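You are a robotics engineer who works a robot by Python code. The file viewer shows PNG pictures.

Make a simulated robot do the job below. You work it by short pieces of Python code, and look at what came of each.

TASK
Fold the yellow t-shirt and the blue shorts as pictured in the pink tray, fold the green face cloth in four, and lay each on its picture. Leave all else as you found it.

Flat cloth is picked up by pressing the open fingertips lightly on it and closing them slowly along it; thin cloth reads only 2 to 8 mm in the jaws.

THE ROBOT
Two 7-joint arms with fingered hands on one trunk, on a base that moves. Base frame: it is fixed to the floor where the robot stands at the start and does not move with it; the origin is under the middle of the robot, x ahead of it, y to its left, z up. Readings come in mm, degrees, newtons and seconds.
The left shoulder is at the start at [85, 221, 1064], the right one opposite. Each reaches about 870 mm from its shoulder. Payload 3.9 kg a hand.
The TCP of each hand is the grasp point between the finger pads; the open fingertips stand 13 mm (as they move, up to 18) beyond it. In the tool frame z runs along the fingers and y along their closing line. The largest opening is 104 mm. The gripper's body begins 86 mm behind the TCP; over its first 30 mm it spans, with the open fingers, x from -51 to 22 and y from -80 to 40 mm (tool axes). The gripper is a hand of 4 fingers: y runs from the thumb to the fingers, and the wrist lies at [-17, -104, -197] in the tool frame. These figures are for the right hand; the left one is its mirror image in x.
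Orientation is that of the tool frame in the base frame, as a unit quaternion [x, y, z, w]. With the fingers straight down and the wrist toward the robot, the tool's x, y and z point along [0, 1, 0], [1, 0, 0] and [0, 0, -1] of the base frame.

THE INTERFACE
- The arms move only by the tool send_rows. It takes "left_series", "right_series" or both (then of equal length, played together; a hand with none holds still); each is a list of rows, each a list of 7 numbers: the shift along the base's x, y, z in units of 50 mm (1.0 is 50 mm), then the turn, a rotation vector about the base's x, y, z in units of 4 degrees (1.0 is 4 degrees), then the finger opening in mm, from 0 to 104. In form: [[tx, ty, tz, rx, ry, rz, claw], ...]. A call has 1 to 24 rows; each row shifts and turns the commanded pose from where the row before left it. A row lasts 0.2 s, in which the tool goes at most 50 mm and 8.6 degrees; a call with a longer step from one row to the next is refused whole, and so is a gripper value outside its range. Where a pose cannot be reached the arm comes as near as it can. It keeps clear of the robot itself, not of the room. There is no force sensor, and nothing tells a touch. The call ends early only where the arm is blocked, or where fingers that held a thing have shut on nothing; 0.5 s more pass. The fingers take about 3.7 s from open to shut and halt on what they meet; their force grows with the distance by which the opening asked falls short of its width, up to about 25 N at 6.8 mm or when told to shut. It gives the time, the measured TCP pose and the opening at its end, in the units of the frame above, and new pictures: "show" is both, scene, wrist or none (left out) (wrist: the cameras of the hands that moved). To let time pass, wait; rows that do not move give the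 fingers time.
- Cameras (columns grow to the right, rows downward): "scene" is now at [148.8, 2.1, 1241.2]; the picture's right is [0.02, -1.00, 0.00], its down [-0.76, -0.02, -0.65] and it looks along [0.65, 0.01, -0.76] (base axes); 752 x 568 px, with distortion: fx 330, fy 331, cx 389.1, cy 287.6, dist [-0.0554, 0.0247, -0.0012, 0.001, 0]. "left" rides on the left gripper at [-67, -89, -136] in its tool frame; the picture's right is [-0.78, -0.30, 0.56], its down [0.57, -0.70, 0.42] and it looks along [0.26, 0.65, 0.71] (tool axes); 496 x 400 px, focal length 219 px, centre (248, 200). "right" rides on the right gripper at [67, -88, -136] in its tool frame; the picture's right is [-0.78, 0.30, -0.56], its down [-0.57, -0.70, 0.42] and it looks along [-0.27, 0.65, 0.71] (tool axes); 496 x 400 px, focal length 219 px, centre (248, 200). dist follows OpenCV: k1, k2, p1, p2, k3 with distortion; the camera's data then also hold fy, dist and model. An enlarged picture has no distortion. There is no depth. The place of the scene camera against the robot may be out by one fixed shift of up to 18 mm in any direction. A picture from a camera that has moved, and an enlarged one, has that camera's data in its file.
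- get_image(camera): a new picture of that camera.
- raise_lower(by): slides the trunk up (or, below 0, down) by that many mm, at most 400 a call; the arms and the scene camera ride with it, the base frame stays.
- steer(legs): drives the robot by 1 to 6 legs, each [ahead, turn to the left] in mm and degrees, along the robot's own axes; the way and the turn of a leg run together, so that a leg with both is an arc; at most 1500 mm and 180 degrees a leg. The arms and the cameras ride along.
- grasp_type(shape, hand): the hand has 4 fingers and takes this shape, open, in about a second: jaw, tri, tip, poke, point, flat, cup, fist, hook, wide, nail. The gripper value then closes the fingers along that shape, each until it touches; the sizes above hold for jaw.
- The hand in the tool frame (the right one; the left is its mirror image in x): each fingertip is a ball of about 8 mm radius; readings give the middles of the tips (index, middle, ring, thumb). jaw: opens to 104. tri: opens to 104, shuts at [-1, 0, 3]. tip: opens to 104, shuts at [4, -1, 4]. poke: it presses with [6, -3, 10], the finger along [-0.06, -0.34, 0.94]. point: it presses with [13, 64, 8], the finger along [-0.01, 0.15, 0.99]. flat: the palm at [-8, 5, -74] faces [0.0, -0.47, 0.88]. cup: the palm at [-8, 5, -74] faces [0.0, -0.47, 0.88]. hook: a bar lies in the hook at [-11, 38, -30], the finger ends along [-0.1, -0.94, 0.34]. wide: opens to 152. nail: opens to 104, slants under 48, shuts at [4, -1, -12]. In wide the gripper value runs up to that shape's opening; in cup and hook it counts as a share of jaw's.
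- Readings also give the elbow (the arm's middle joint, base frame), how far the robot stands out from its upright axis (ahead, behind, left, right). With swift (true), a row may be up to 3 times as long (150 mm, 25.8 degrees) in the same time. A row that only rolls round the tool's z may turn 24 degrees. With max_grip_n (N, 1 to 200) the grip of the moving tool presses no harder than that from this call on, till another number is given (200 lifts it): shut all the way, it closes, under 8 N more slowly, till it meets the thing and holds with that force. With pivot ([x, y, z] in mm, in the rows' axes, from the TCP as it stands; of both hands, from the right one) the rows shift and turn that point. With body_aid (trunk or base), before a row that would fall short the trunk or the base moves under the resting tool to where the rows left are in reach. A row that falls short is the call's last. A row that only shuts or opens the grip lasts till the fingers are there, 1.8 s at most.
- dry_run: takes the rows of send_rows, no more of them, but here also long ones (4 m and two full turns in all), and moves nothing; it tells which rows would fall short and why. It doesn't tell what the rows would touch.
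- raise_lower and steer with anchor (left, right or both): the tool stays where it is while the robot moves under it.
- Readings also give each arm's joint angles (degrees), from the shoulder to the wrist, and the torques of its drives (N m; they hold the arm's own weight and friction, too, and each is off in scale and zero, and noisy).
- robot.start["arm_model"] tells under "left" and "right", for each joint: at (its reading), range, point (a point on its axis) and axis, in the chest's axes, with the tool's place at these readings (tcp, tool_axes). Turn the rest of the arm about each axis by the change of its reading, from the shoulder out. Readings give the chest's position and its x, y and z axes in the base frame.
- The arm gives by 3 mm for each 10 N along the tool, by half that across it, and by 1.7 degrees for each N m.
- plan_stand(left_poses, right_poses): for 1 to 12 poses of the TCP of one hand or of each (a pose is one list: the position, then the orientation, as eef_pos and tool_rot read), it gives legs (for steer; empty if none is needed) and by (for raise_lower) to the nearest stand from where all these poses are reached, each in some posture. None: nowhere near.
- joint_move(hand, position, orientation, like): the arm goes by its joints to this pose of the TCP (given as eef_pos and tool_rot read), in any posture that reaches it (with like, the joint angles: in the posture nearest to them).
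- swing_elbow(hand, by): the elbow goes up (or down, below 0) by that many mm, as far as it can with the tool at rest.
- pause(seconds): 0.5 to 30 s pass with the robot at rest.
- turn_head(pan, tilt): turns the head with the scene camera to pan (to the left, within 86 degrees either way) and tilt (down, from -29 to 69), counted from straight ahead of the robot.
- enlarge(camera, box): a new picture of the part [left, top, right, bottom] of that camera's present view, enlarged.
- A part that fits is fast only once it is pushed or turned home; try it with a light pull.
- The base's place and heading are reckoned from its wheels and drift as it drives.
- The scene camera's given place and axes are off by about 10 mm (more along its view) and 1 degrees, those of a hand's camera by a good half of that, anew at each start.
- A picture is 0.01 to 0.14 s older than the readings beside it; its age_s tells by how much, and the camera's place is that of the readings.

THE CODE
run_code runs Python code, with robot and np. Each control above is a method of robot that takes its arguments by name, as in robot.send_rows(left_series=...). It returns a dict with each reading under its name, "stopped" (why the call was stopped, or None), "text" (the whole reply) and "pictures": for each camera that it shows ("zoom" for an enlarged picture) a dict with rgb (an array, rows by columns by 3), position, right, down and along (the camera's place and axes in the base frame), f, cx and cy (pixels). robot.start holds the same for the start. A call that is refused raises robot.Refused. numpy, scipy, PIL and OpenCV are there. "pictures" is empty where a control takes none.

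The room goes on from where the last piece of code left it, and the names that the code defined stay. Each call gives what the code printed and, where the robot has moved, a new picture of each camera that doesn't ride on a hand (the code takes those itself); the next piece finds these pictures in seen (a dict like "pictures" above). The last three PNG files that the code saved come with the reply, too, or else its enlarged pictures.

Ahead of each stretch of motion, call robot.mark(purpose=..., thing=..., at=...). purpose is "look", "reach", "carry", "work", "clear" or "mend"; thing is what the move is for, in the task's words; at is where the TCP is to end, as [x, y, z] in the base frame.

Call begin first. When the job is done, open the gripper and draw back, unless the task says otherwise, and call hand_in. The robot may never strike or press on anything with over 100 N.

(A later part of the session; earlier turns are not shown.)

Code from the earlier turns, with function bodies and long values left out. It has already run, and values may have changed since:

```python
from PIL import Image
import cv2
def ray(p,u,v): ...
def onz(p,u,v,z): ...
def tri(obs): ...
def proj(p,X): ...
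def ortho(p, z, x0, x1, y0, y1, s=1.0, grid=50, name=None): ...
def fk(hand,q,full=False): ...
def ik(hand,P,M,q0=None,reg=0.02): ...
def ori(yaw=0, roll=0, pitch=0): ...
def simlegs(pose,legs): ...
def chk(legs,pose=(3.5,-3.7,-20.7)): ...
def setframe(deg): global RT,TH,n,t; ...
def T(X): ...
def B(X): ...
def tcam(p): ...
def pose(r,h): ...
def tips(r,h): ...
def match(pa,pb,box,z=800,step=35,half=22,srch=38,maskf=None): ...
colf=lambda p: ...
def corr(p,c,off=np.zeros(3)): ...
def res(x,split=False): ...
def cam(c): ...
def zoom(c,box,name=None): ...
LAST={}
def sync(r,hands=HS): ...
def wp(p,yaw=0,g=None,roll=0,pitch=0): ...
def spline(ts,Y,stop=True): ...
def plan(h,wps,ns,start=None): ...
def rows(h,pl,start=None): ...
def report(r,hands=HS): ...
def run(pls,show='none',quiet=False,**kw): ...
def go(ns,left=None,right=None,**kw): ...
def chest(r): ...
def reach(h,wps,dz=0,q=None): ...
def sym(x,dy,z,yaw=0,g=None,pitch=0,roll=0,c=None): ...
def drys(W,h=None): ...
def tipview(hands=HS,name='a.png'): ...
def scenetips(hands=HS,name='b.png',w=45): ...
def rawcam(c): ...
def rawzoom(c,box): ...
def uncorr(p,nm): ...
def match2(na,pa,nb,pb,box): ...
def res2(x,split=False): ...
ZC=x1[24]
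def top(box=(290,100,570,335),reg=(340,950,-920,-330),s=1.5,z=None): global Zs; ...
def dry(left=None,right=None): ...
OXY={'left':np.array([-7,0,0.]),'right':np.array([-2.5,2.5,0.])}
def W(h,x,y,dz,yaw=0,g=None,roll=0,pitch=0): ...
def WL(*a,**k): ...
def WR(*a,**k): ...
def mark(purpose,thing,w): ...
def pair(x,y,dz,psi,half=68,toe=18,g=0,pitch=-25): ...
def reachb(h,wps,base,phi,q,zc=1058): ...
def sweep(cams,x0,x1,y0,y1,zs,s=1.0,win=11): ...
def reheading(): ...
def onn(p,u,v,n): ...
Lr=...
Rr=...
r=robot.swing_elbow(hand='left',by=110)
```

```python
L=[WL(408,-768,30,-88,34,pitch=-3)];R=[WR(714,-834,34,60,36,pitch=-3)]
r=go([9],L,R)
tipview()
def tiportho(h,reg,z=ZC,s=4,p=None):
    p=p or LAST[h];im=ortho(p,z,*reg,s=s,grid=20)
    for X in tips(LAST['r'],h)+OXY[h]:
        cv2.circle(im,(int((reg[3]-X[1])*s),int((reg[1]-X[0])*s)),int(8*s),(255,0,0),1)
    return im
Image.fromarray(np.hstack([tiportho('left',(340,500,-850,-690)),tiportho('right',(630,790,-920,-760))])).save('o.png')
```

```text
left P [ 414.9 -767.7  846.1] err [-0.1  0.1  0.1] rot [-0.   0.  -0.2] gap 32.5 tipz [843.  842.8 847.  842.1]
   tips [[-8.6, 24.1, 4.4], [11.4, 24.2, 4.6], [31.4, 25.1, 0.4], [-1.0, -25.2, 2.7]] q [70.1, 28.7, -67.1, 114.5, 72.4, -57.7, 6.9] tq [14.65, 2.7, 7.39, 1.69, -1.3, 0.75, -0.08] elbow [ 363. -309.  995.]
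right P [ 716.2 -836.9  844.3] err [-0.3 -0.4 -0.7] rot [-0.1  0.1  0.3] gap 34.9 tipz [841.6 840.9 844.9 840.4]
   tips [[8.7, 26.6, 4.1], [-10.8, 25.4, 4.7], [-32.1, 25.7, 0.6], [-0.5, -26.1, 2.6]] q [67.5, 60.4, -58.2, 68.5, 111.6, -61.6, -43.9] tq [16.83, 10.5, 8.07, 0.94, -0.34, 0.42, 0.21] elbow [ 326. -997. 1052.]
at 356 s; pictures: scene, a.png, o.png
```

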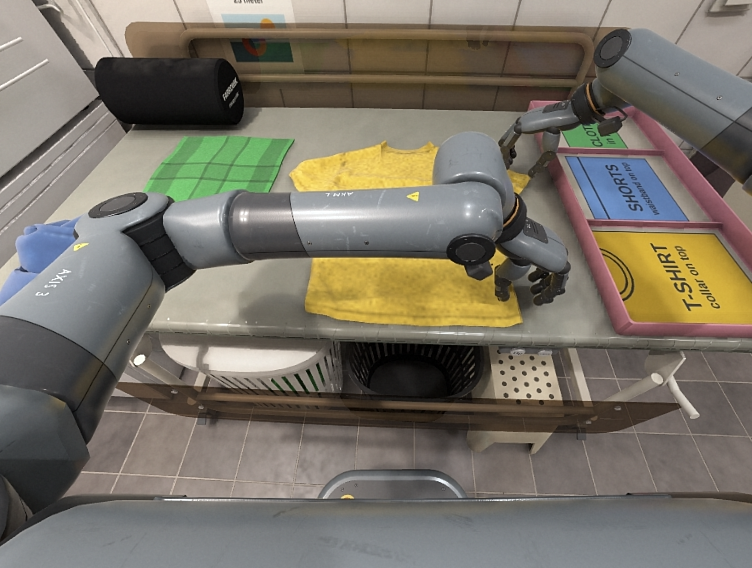

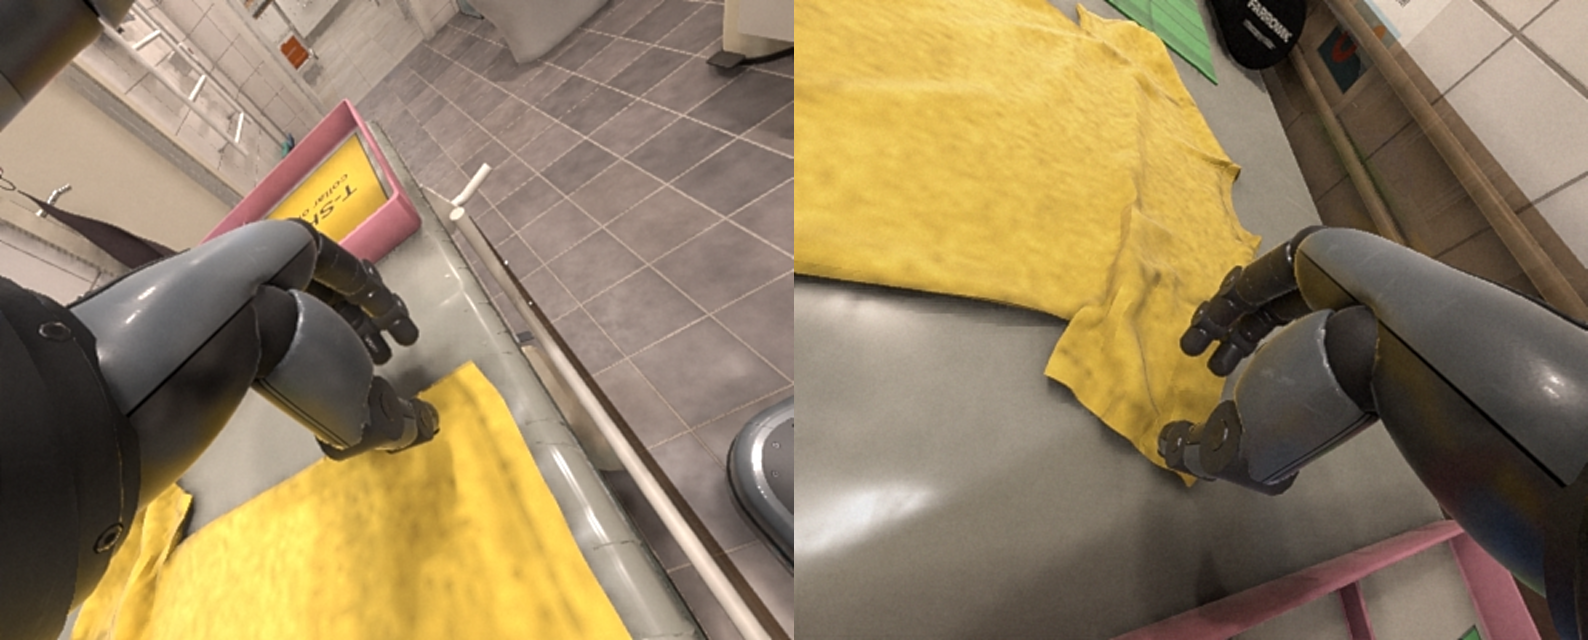

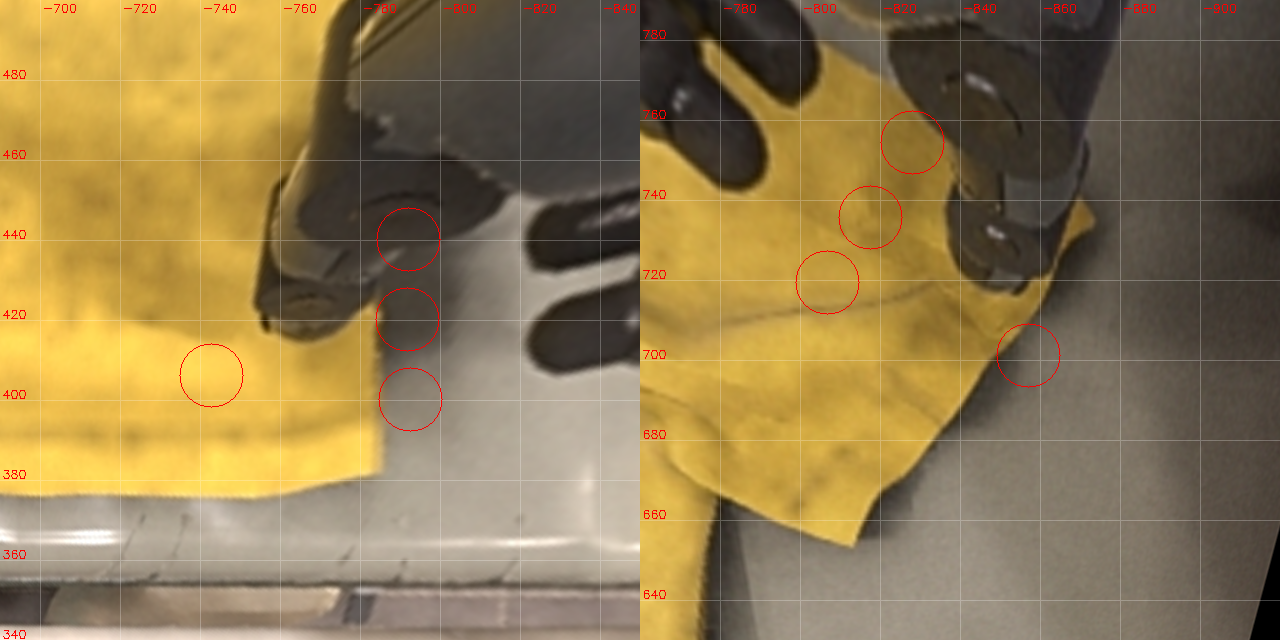

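```python
r=go([4],[WL(406,-772,-4,-88,34,pitch=-2)],[WR(709,-842,-4.5,60,36,pitch=-2)])
r=go([9,3],[WL(406,-765,-4,-88,0,pitch=-2)]*2,[WR(712,-836,-4.5,60,0,pitch=-2)]*2)
tipview()
```

```text
left P [ 412.5 -772.1  815.8] err [-0.5 -0.3  3.8] rot [ 0.1 -0.1 -0.2] gap 33.0 tipz [812.2 812.  816.3 811.4]
   tips [[-8.6, 24.1, 4.4], [11.4, 24.2, 4.6], [31.4, 25.1, 0.4], [1.7, -25.4, 3.6]] q [68.4, 26.8, -70.5, 112.5, 68.7, -56.2, 6.9] tq [12.65, 1.59, 4.49, 1.53, -0.4, 0.03, -0.03] elbow [ 359. -316.  984.]
right P [ 711.7 -844.3  808.6] err [0.1 0.1 2.1] rot [ 0.1 -0.4  0.2] gap 35.1 tipz [805.5 805.  809.2 804.9]
   tips [[8.7, 26.6, 4.1], [-10.8, 25.4, 4.7], [-32.1, 25.7, 0.6], [-0.5, -26.1, 2.6]] q [64.8, 59.9, -59.9, 68.0, 111.8, -58.4, -46.5] tq [15.01, 8.36, 6.19, 0.43, -0.35, -0.02, 0.16] elbow [  323. -1000.  1041.]
left P [ 412.8 -765.4  813.9] err [-0.2 -0.6  1.9] rot [ 0.  -0.  -0.1] gap 3.6 tipz [809.7 811.2 813.1 812.8]
   tips [[-7.7, 8.7, 4.5], [11.6, 9.0, 3.0], [30.3, 3.7, 0.9], [0.2, -6.6, 0.9]] q [67.7, 28.1, -70.3, 113.6, 69.0, -55.9, 6.5] tq [13.43, 2.21, 5.46, 1.54, -0.96, 0.15, -0.17] elbow [ 358. -308.  982.]
right P [ 714.5 -838.3  807.3] err [-0.1  0.1  0.8] rot [ 0.3 -0.1  0.1] gap 8.3 tipz [805.  804.4 807.5 808.2]
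   tips [[8.6, 12.4, 2.8], [-10.6, 10.8, 3.3], [-30.2, 8.2, 0.1], [-0.7, -1.9, -1.0]] q [65.2, 58.8, -60.0, 67.2, 111.4, -58.6, -46.0] tq [15.1, 9.06, 6.45, 0.99, -0.17, 0.03, 0.14] elbow [ 327. -994. 1040.]
at 361 s; pictures: scene, a.png
```

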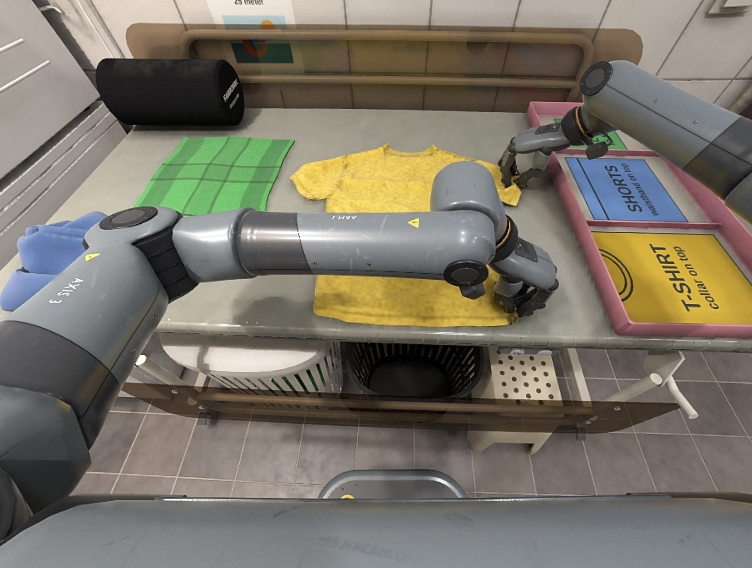

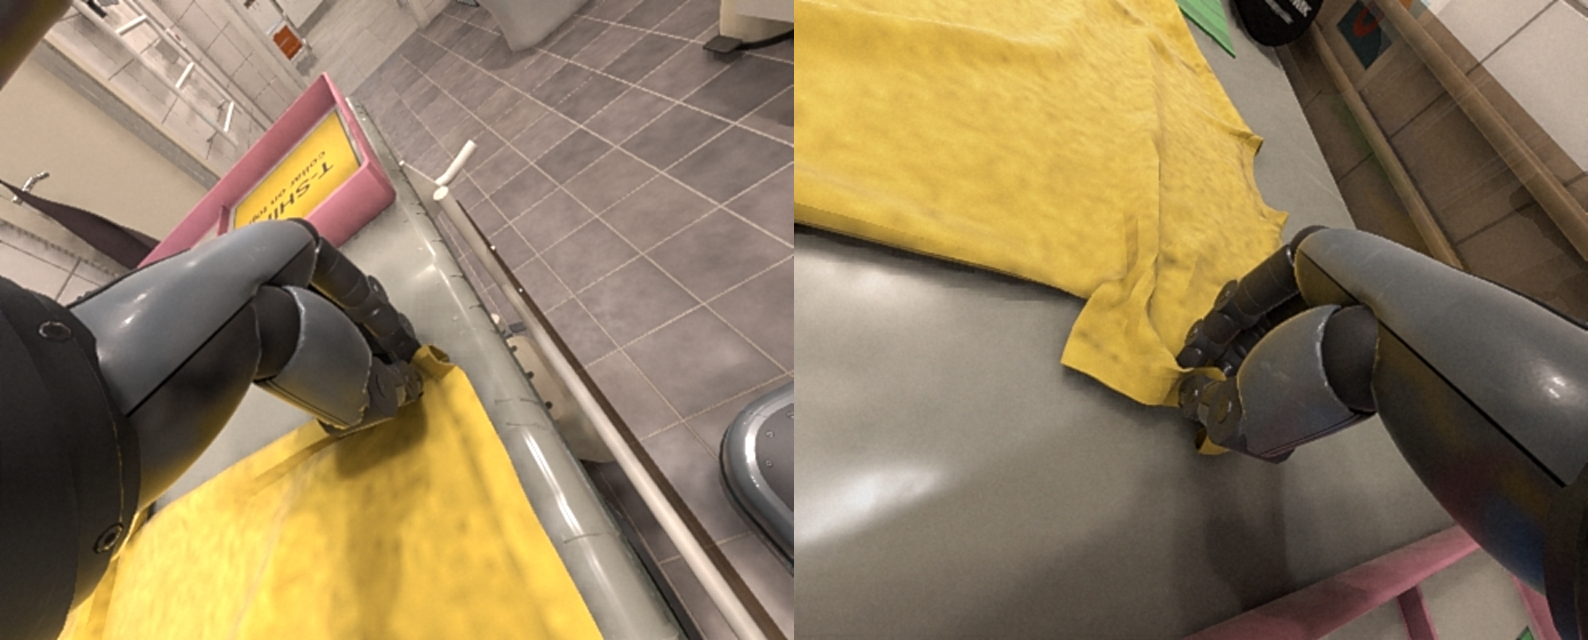

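```python
L=[WL(406,-750,26,-88,0,pitch=-6),WL(406,-713,46,-88,0,pitch=-17),WL(406,-680,35,-88,0,pitch=-29),WL(406,-660,15,-88,0,pitch=-36)]
R=[WR(712,-802,62,64,0,pitch=-3),WR(712,-707,108,73,0,pitch=-4),WR(712,-618,70,82,0,pitch=-5),WR(712,-577,20,86,0,pitch=-6)]
if dry(L,R):
    mark('work','yellow t-shirt: fold the right side in',R[-1])
    r=go([5,5,5,5],L,R)
    tipview();top((260,80,590,335));
```

```text
every row is in reach
left P [ 413.5 -659.6  830.9] err [ 0.5  0.2 -0.1] rot [-0.   0.2  0. ] gap 2.4 tipz [832.4 833.7 832.  827.5]
   tips [[-7.7, 8.7, 4.5], [11.6, 9.0, 3.0], [29.9, 2.3, 0.2], [-0.2, -5.5, 0.2]] q [37.1, 54.9, -51.3, 129.7, 99.0, -30.0, -36.9] tq [12.34, 3.64, 5.61, 3.26, -0.5, 0.68, 0.02] elbow [ 236. -160.  934.]
right P [ 714.3 -579.8  830.3] err [-0.3 -0.4 -0.7] rot [-0.2 -0.1 -0.1] gap 7.7 tipz [828.7 828.1 831.  831.1]
   tips [[8.6, 12.4, 2.8], [-10.6, 10.8, 3.3], [-30.5, 7.3, 0.1], [-0.7, -1.9, -1.0]] q [78.7, 25.3, -57.8, 44.2, 110.0, -68.1, -58.4] tq [19.63, 7.74, 5.65, 2.85, 0.02, 0.31, 0.21] elbow [ 393. -828. 1040.]
at 365 s; pictures: scene, a.png, b.png, o.png
```

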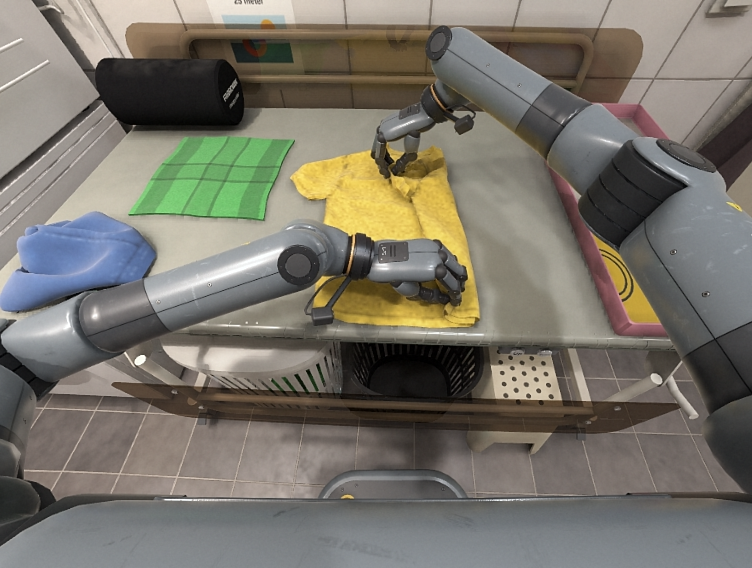

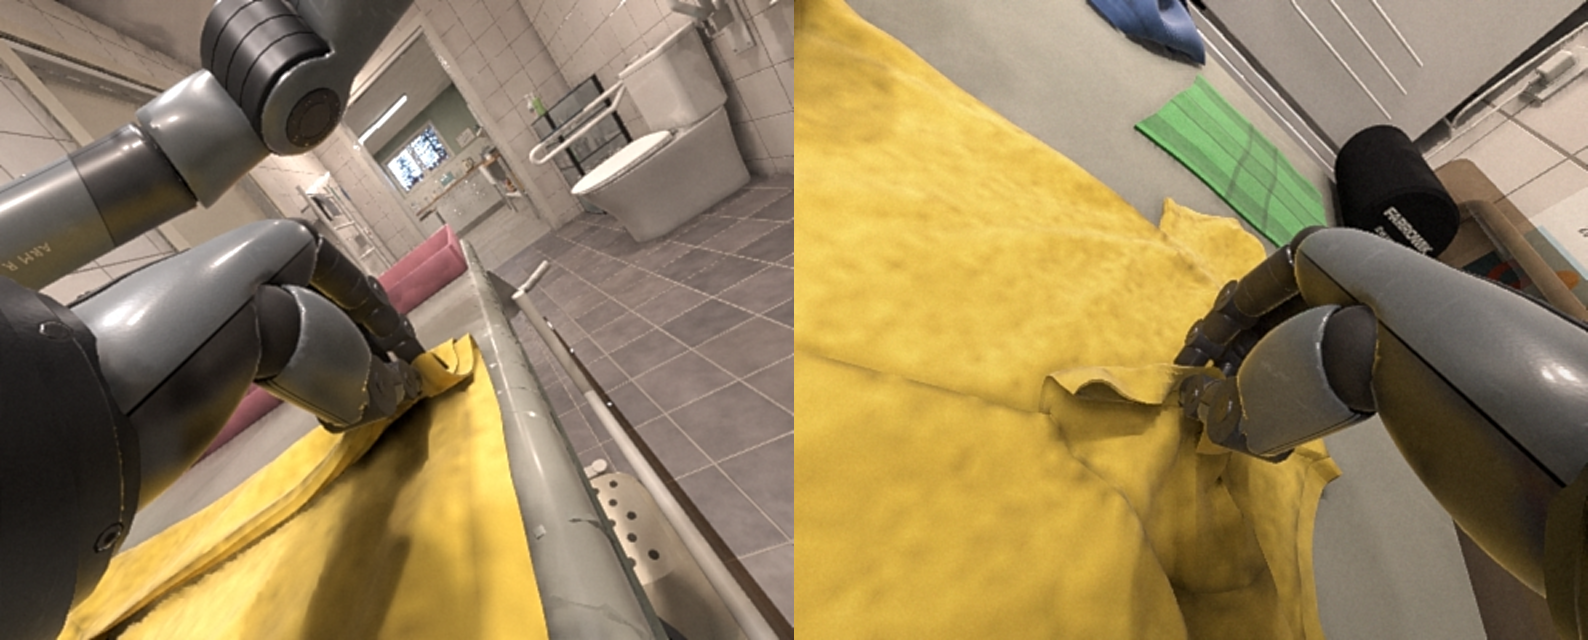

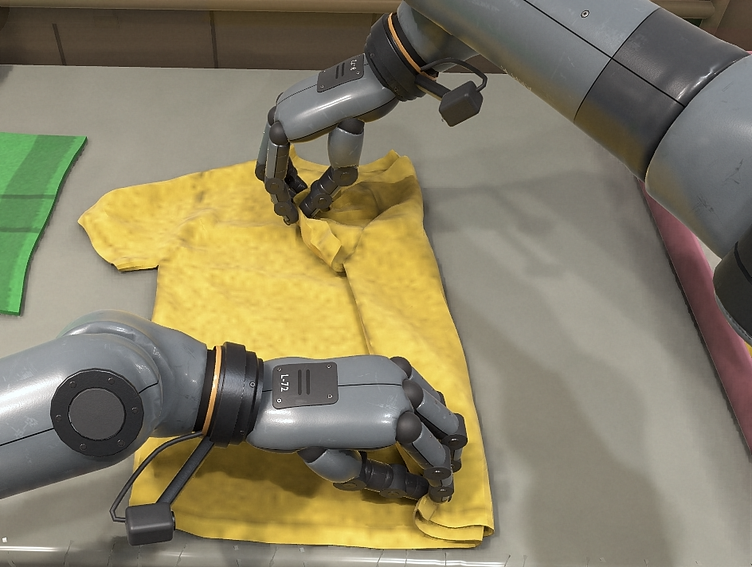

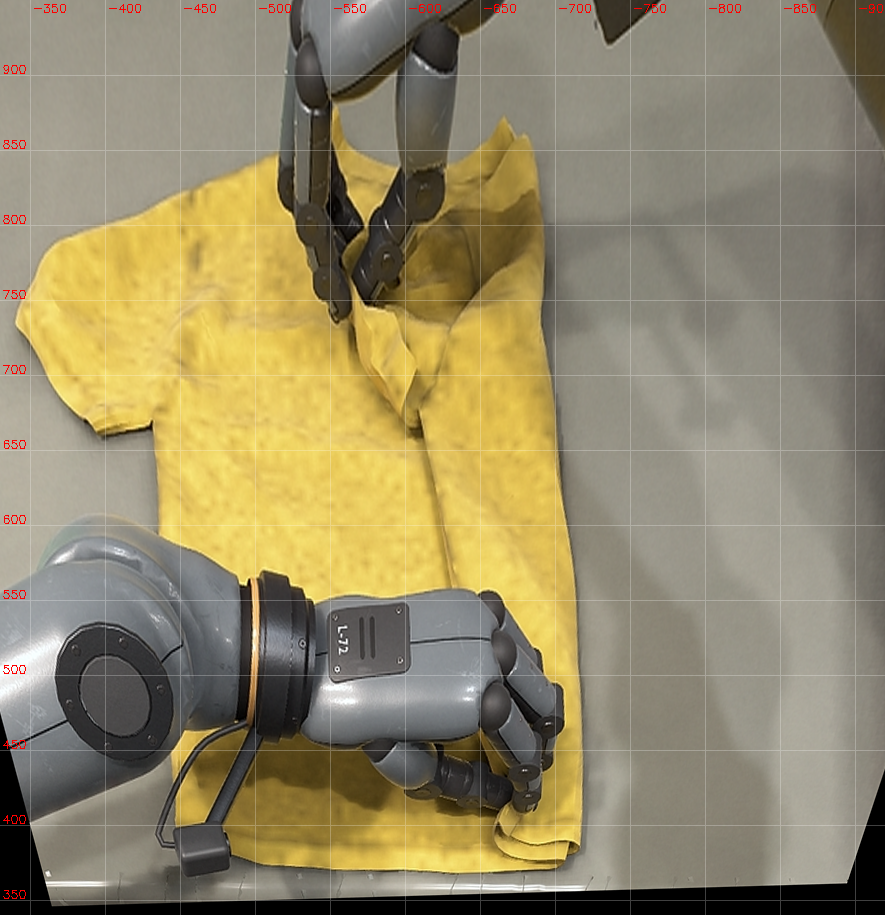

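```python
Za=zoom('scene',(410,270,500,338),'b.png');Zb=zoom('scene',(365,140,455,208),'c.png');pl=zoom('left',(225,185,325,265),'a.png')
```

```text
at 365 s; pictures: b.png, c.png, a.png
```

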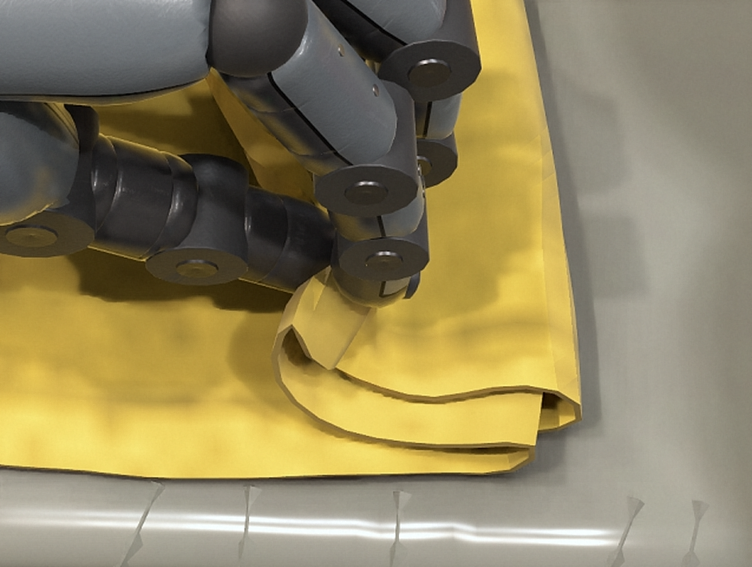

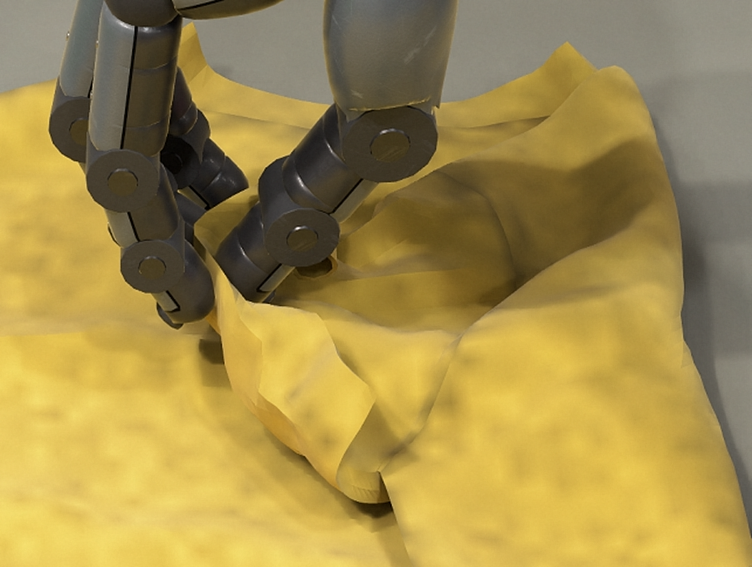

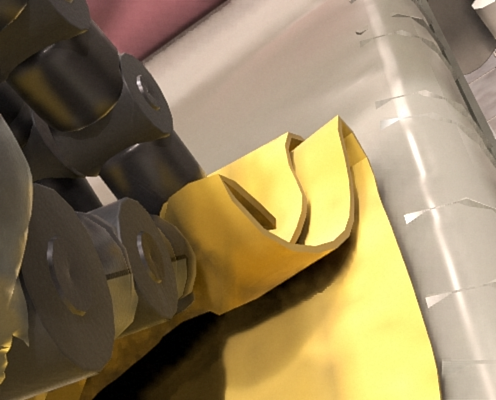

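```python
L=[WL(406,-649,15,-88,24,pitch=-20),WL(406,-622,18,-88,28,pitch=-8),WL(412,-590,65,-84,30,pitch=-6)]
R=[WR(712,-565,22,86,28,pitch=-12),WR(712,-538,24,86,34,pitch=-16),WR(700,-535,80,82,34,pitch=-12)]
mark('clear','yellow t-shirt',R[-1])
r=go([5,4,3],L,R)
tipview();top((260,80,590,335));
```

```text
left P [ 419.5 -590.   881. ] err [ 0.5 -0.2 -0. ] rot [ 0.2  0.  -0.3] gap 28.3 tipz [880.  879.3 883.8 876.1]
   tips [[-8.2, 22.1, 3.3], [10.9, 22.2, 4.0], [30.5, 23.3, -0.4], [-1.0, -22.7, 2.6]] q [58.6, 65.0, -53.1, 136.1, 91.2, -53.6, -6.5] tq [13.09, 4.73, 6.2, 0.57, -0.92, 0.66, -0.17] elbow [ 269. -149. 1036.]
right P [ 703.1 -538.   889.7] err [ 0.5 -0.6 -1.3] rot [-0.1 -0.4 -0.2] gap 32.9 tipz [890.7 891.1 894.9 881.6]
   tips [[8.4, 24.9, 4.2], [-11.0, 25.3, 4.0], [-31.9, 24.5, 0.1], [0.1, -25.0, 3.0]] q [79.9, 31.3, -58.6, 58.5, 112.1, -60.3, -46.2] tq [18.55, 6.46, 7.73, 1.68, 0.05, 0.33, 0.13] elbow [ 391. -855. 1055.]
at 368 s; pictures: scene, a.png, b.png, o.png
```

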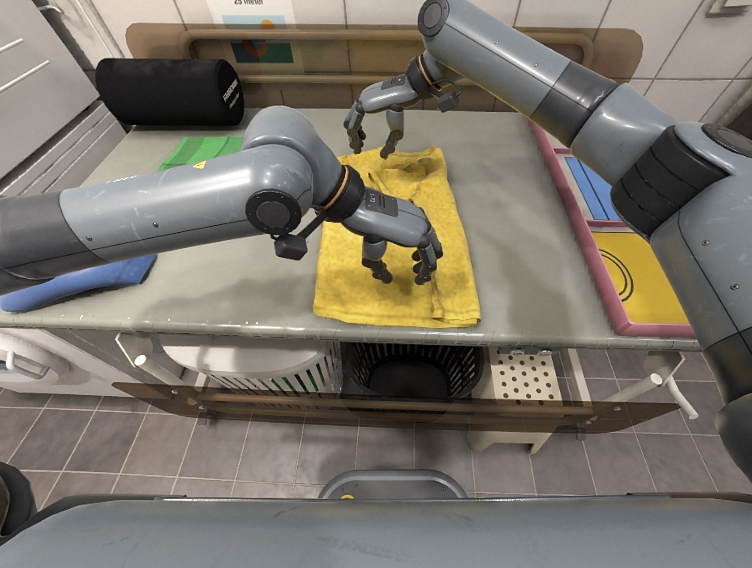

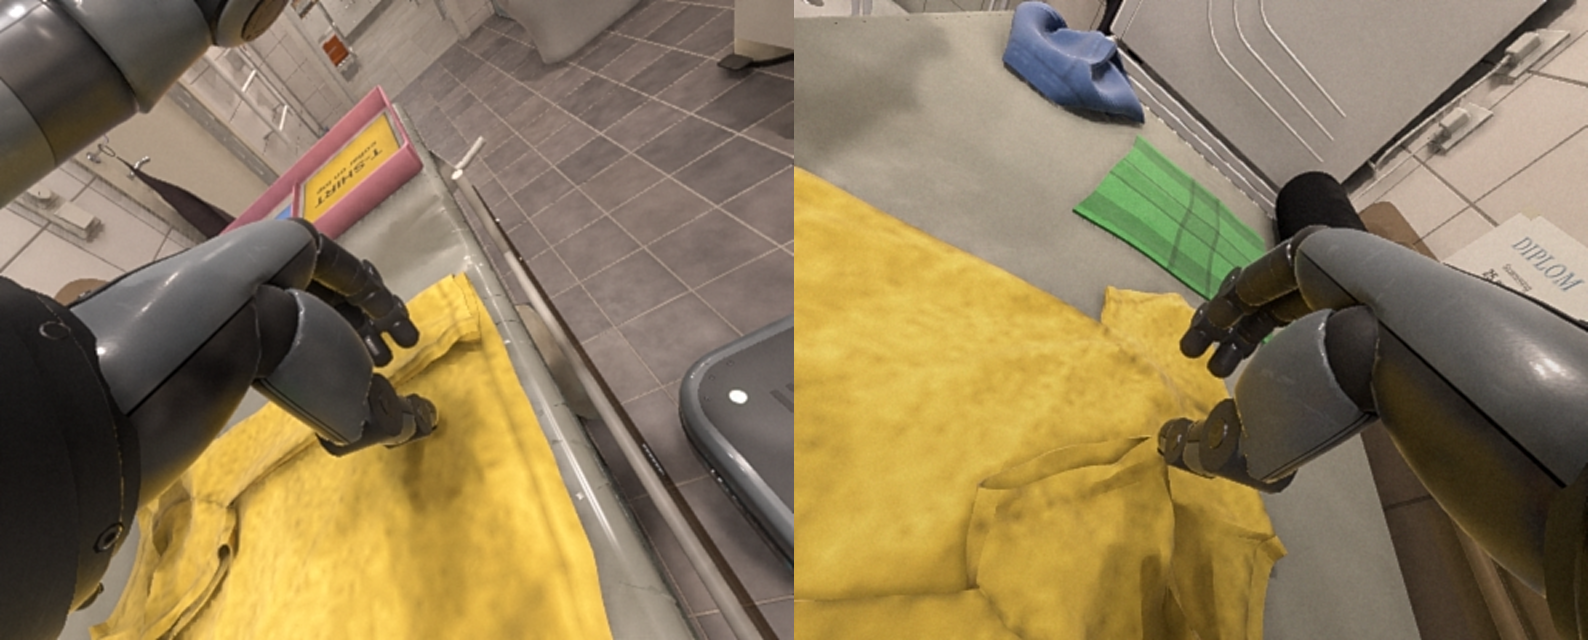

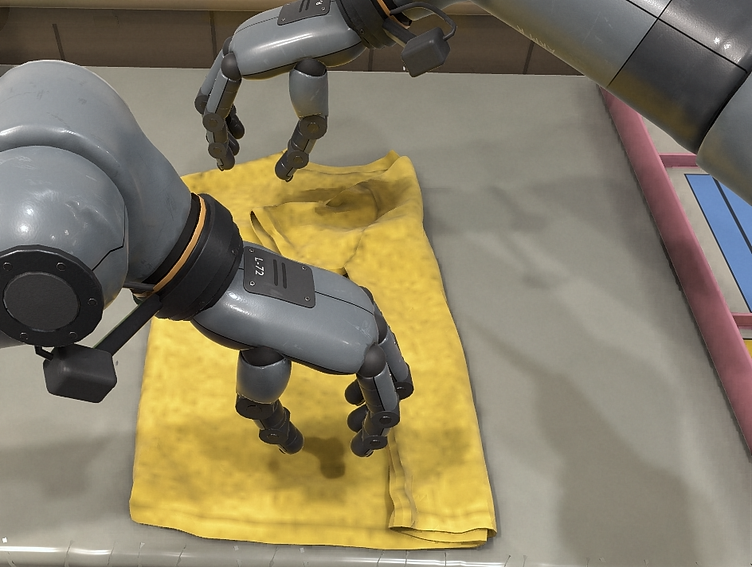

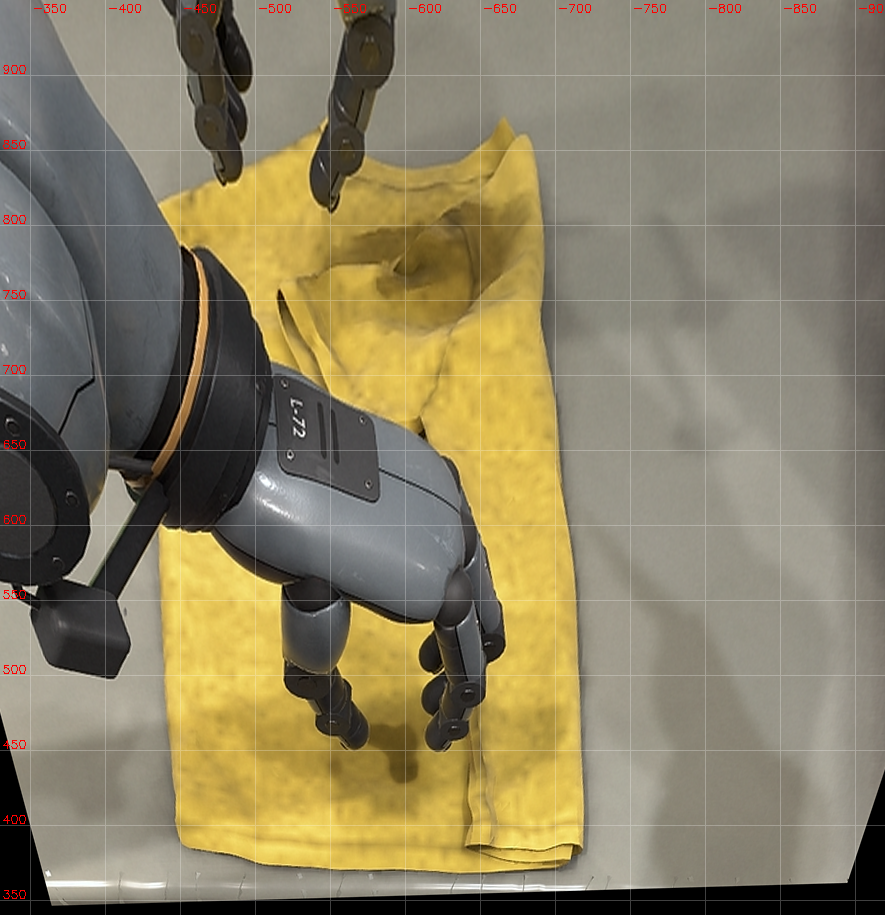

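```python
L=[WL(470,-440,85,-72,34,pitch=-5),WL(620,-365,80,-62,36,pitch=-4),WL(705,-376,34,-60,36,pitch=-3)]
R=[WR(650,-600,95,82,34,pitch=-8),WR(480,-590,80,85,34,pitch=-5),WR(410,-462,30,88,34,pitch=-3)]
reach('right',R)
if dry(L,R):
    mark('reach','yellow t-shirt: left cuff and left hem corner',WL(705,-376,0))
    r=go([7,7,7],L,R)
    tipview()
    Image.fromarray(np.hstack([tiportho('left',(640,800,-460,-300)),tiportho('right',(340,500,-540,-380))])).save('o.png')
    Zs=zoom('scene',(260,80,590,335),'b.png')
```

```text
right [ 653. -602.  906.] q [ 76.  49. -59.  82. 112. -61. -37.] err 0 0.0 elbow [ 365. -939. 1066.]
right [ 483. -592.  891.] q [ 70.  67. -61. 125. 102. -51. -14.] err 0 0.0 elbow [  309. -1018.  1077.]
right [ 413. -464.  841.] q [ 72.  44. -72. 125.  74. -50.  10.] err 0 0.0 elbow [ 367. -927. 1030.]
every row is in reach
left P [ 712.3 -376.3  849.9] err [ 0.3 -0.6 -0.1] rot [-0.4  0.1 -0.4] gap 34.9 tipz [847.1 846.7 850.8 845.1]
   tips [[-8.7, 24.4, 4.2], [10.4, 25.1, 4.6], [32.1, 26.1, 0.4], [0.2, -27.8, 3.2]] q [66.6, 50.6, -51.0, 66.6, 102.5, -65.1, -40.6] tq [20.24, 10.12, 5.65, 1.66, -0.41, 0.56, -0.07] elbow [ 323. -206. 1032.]
right P [ 412.4 -464.2  839.9] err [-0.2  0.2 -1.1] rot [ 0.1  0.  -0.1] gap 32.9 tipz [837.1 837.3 841.1 835.5]
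   tips [[8.4, 24.9, 4.2], [-11.0, 25.3, 4.0], [-31.9, 24.5, 0.1], [0.1, -25.0, 3.0]] q [75.3, 45.7, -75.3, 124.9, 75.3, -46.7, 10.9] tq [12.48, 4.77, 8.81, 1.35, -1.05, 0.64, 0.18] elbow [ 369. -928. 1049.]
at 373 s; pictures: scene, a.png, o.png, b.png
```

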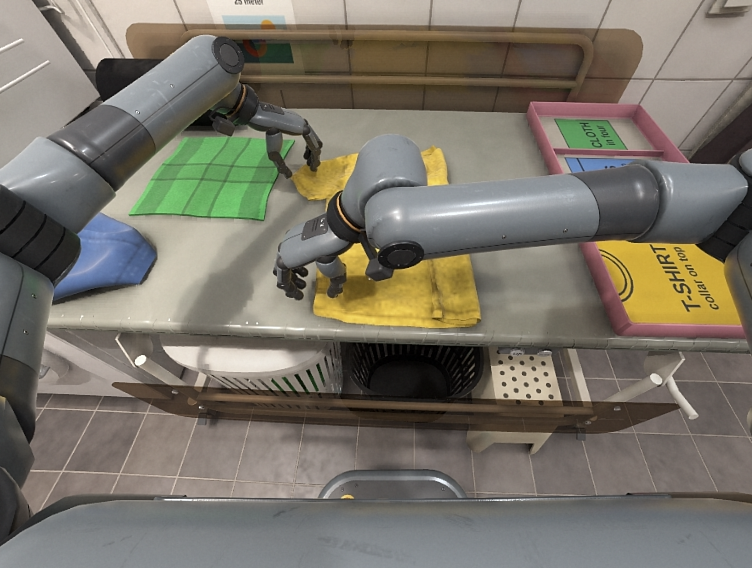

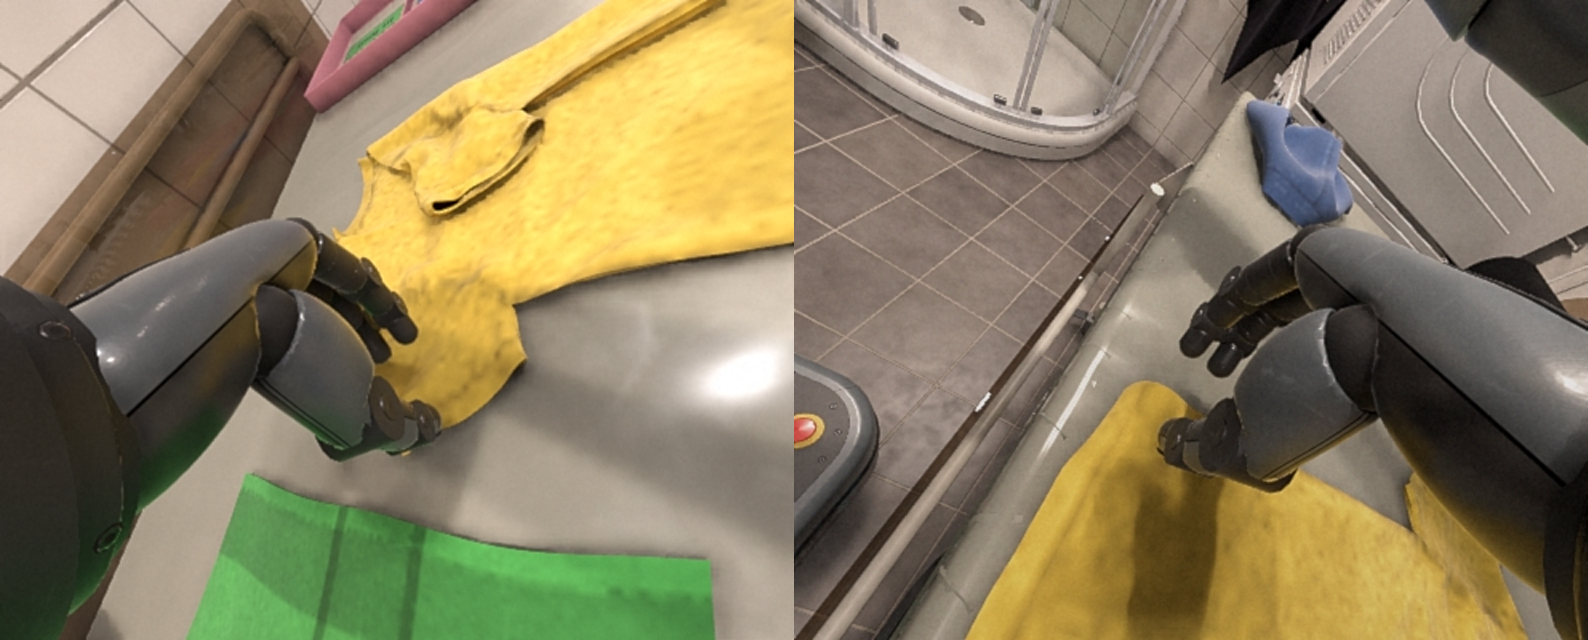

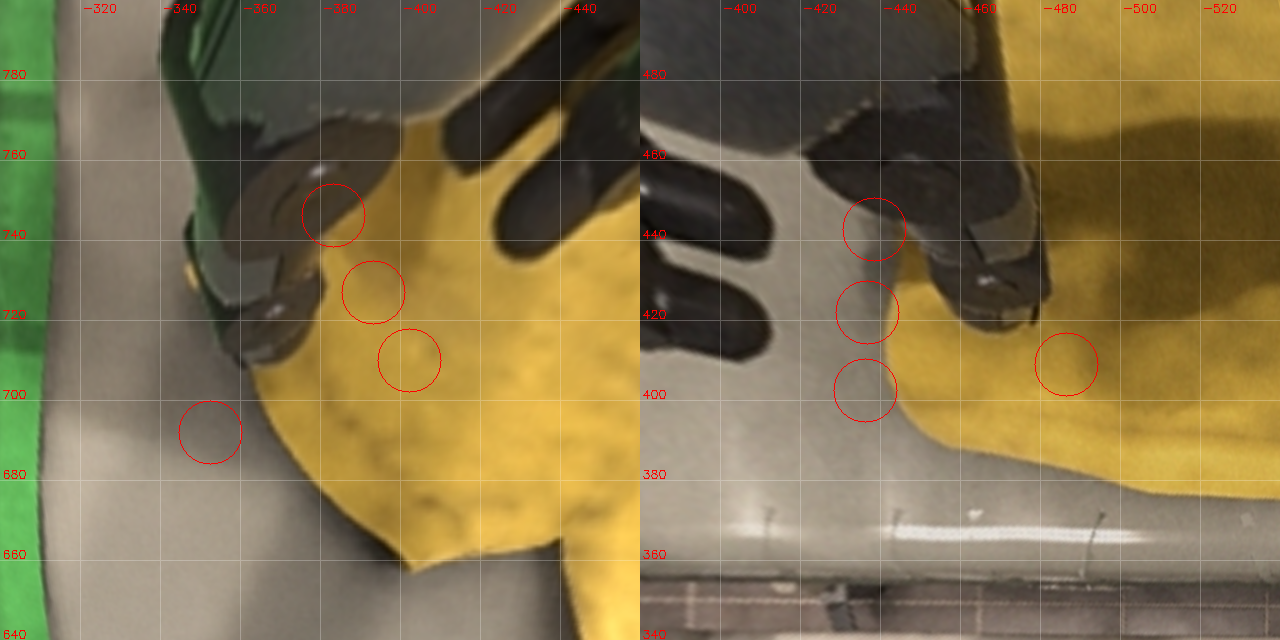

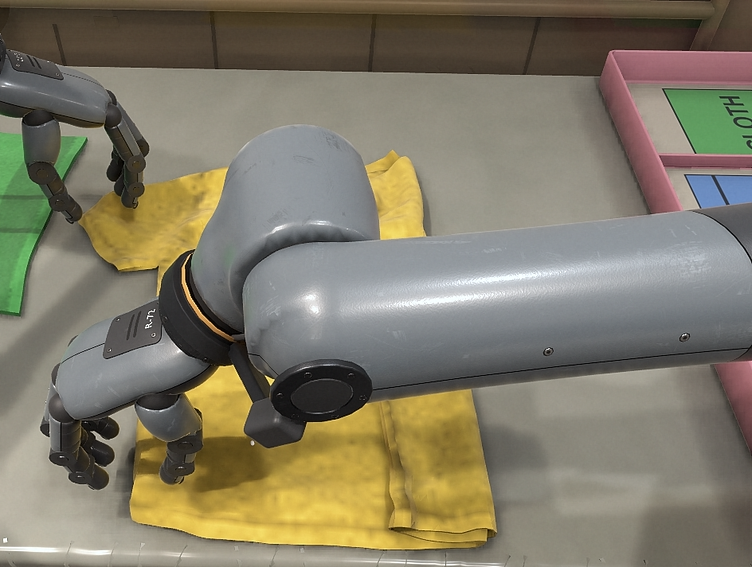

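```python
r=go([4],[WL(712,-373,-5,-60,36,pitch=-2)],[WR(410,-458,-4,88,34,pitch=-2)])
r=go([9,3],[WL(716,-380,-5,-60,0,pitch=-2)]*2,[WR(410,-468,-4,88,0,pitch=-2)]*2)
tipview();Zs=zoom('scene',(260,80,590,335),'b.png')
```

```text
left P [ 718.9 -373.9  818.4] err [-0.1 -1.2  7.4] rot [ 0.  -0.1 -0.3] gap 35.8 tipz [815.1 814.7 819.  814.2]
   tips [[-8.7, 24.4, 4.2], [10.4, 25.1, 4.6], [32.1, 26.1, 0.4], [0.2, -27.8, 3.2]] q [65.9, 46.7, -51.7, 61.0, 100.7, -64.2, -43.9] tq [14.32, 6.6, 2.94, 1.41, -0.41, -0.02, -0.17] elbow [ 330. -221. 1020.]
right P [ 411.3 -460.8  812.1] err [-1.3 -0.4  5.1] rot [ 0.1 -0.4 -0. ] gap 34.0 tipz [808.8 809.1 813.1 808.4]
   tips [[8.4, 24.9, 4.2], [-11.0, 25.3, 4.0], [-31.9, 24.5, 0.1], [-0.5, -26.0, 2.7]] q [73.4, 43.2, -78.0, 122.7, 71.1, -46.0, 11.3] tq [9.68, 2.58, 3.6, 0.81, -0.03, -0.25, 0.09] elbow [ 370. -919. 1034.]
left P [ 723.3 -379.9  817.1] err [ 0.3 -0.1  6.1] rot [-0.3 -0.2 -0.1] gap 9.0 tipz [815.4 814.1 816.8 817.1]
   tips [[-7.6, 11.3, 2.2], [10.1, 12.1, 3.5], [29.5, 8.0, 0.6], [0.2, -4.5, -0.2]] q [66.3, 45.5, -51.7, 59.8, 100.5, -63.9, -43.8] tq [15.64, 6.44, 3.24, 0.93, -0.59, 0.05, -0.12] elbow [ 334. -227. 1019.]
right P [ 411.5 -468.7  810.3] err [-1.   1.7  3.3] rot [ 0.6 -0.1 -0. ] gap 5.2 tipz [806.9 806.5 810.6 810.6]
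   tips [[7.9, 10.1, 3.9], [-10.9, 11.4, 4.4], [-30.0, 4.2, 0.0], [0.7, -6.0, -0.6]] q [72.5, 45.0, -77.8, 123.9, 71.7, -45.3, 10.2] tq [10.61, 5.01, 4.89, 0.93, -0.35, -0.73, -0.03] elbow [ 366. -929. 1033.]
at 378 s; pictures: scene, a.png, b.png
```

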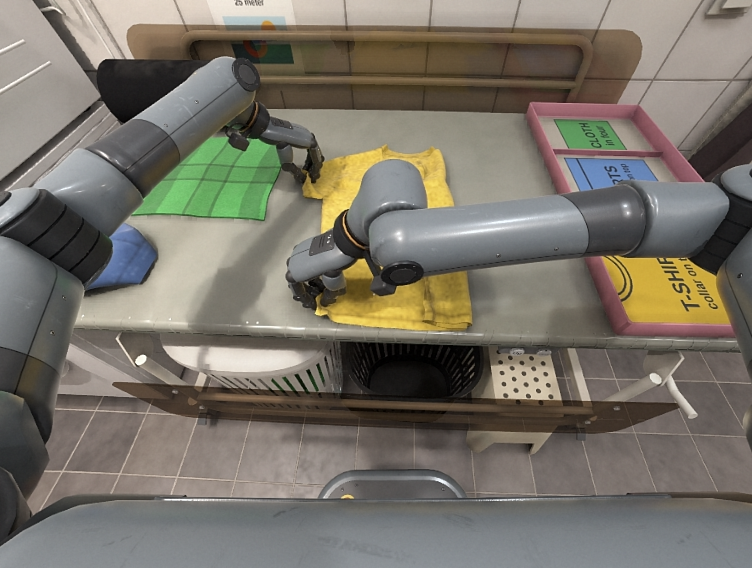

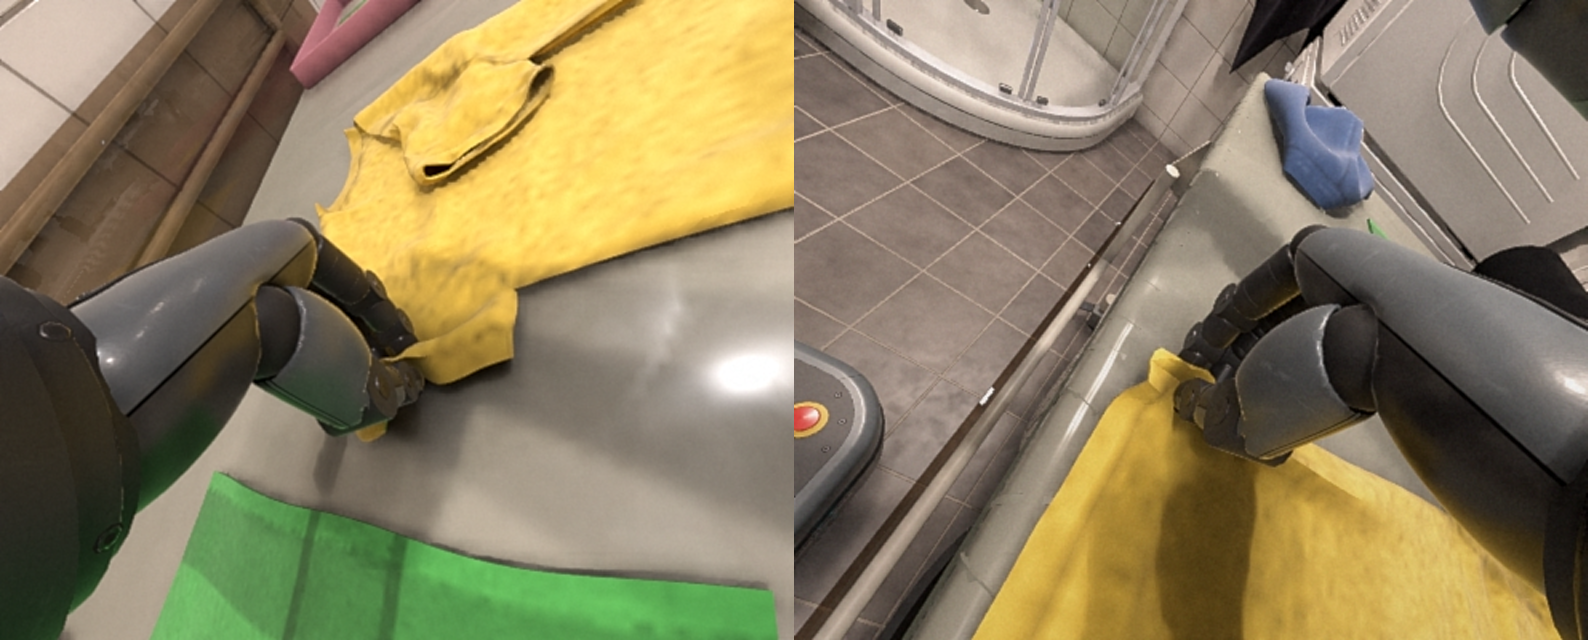

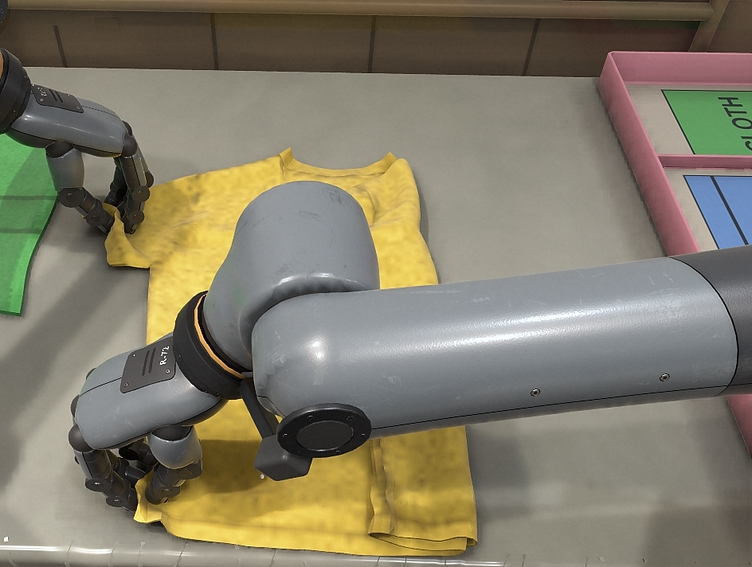

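```python
R=[WR(409,-480,24,88,0,pitch=-6),WR(408,-510,42,88,0,pitch=-17),WR(408,-539,33,88,0,pitch=-29),WR(408,-557,16,88,0,pitch=-36)]
L=[WL(715,-408,54,-64,0,pitch=-3),WL(714,-487,96,-72,0,pitch=-4),WL(713,-560,68,-80,0,pitch=-5),WL(712,-594,27,-84,0,pitch=-7)]
if dry(L,R):
    mark('work','yellow t-shirt: fold the left side in',L[-1])
    r=go([5,5,5,5],L,R)
    tipview();top((260,80,590,335));
```

```text
every row is in reach
left P [ 719.2 -593.7  843. ] err [0.2 0.  0. ] rot [ 0.2  0.  -0.1] gap 5.7 tipz [840.6 841.  844.1 841.3]
   tips [[-7.7, 12.3, 3.9], [10.1, 12.1, 3.5], [30.0, 7.1, -0.3], [-1.5, -3.5, 1.3]] q [82.5, 14.8, -47.8, 29.0, 102.8, -73.4, -64.1] tq [22.59, 6.26, 3.03, 2.87, 0.24, 0.12, -0.17] elbow [ 378. -392. 1049.]
right P [ 410.6 -559.5  825.7] err [ 0.  -0.1 -1.3] rot [-0.1 -0.1 -0.1] gap 3.2 tipz [827.6 828.8 827.8 821.4]
   tips [[7.6, 10.3, 5.1], [-10.9, 11.4, 4.4], [-30.2, 2.6, -0.6], [0.9, -5.8, 1.1]] q [39.0, 69.6, -53.5, 133.4, 117.9, -22.5, -50.7] tq [10.47, 6.5, 7.32, 3.37, -0.23, 0.46, 0.22] elbow [  242. -1056.   992.]
at 382 s; pictures: scene, a.png, b.png, o.png
```

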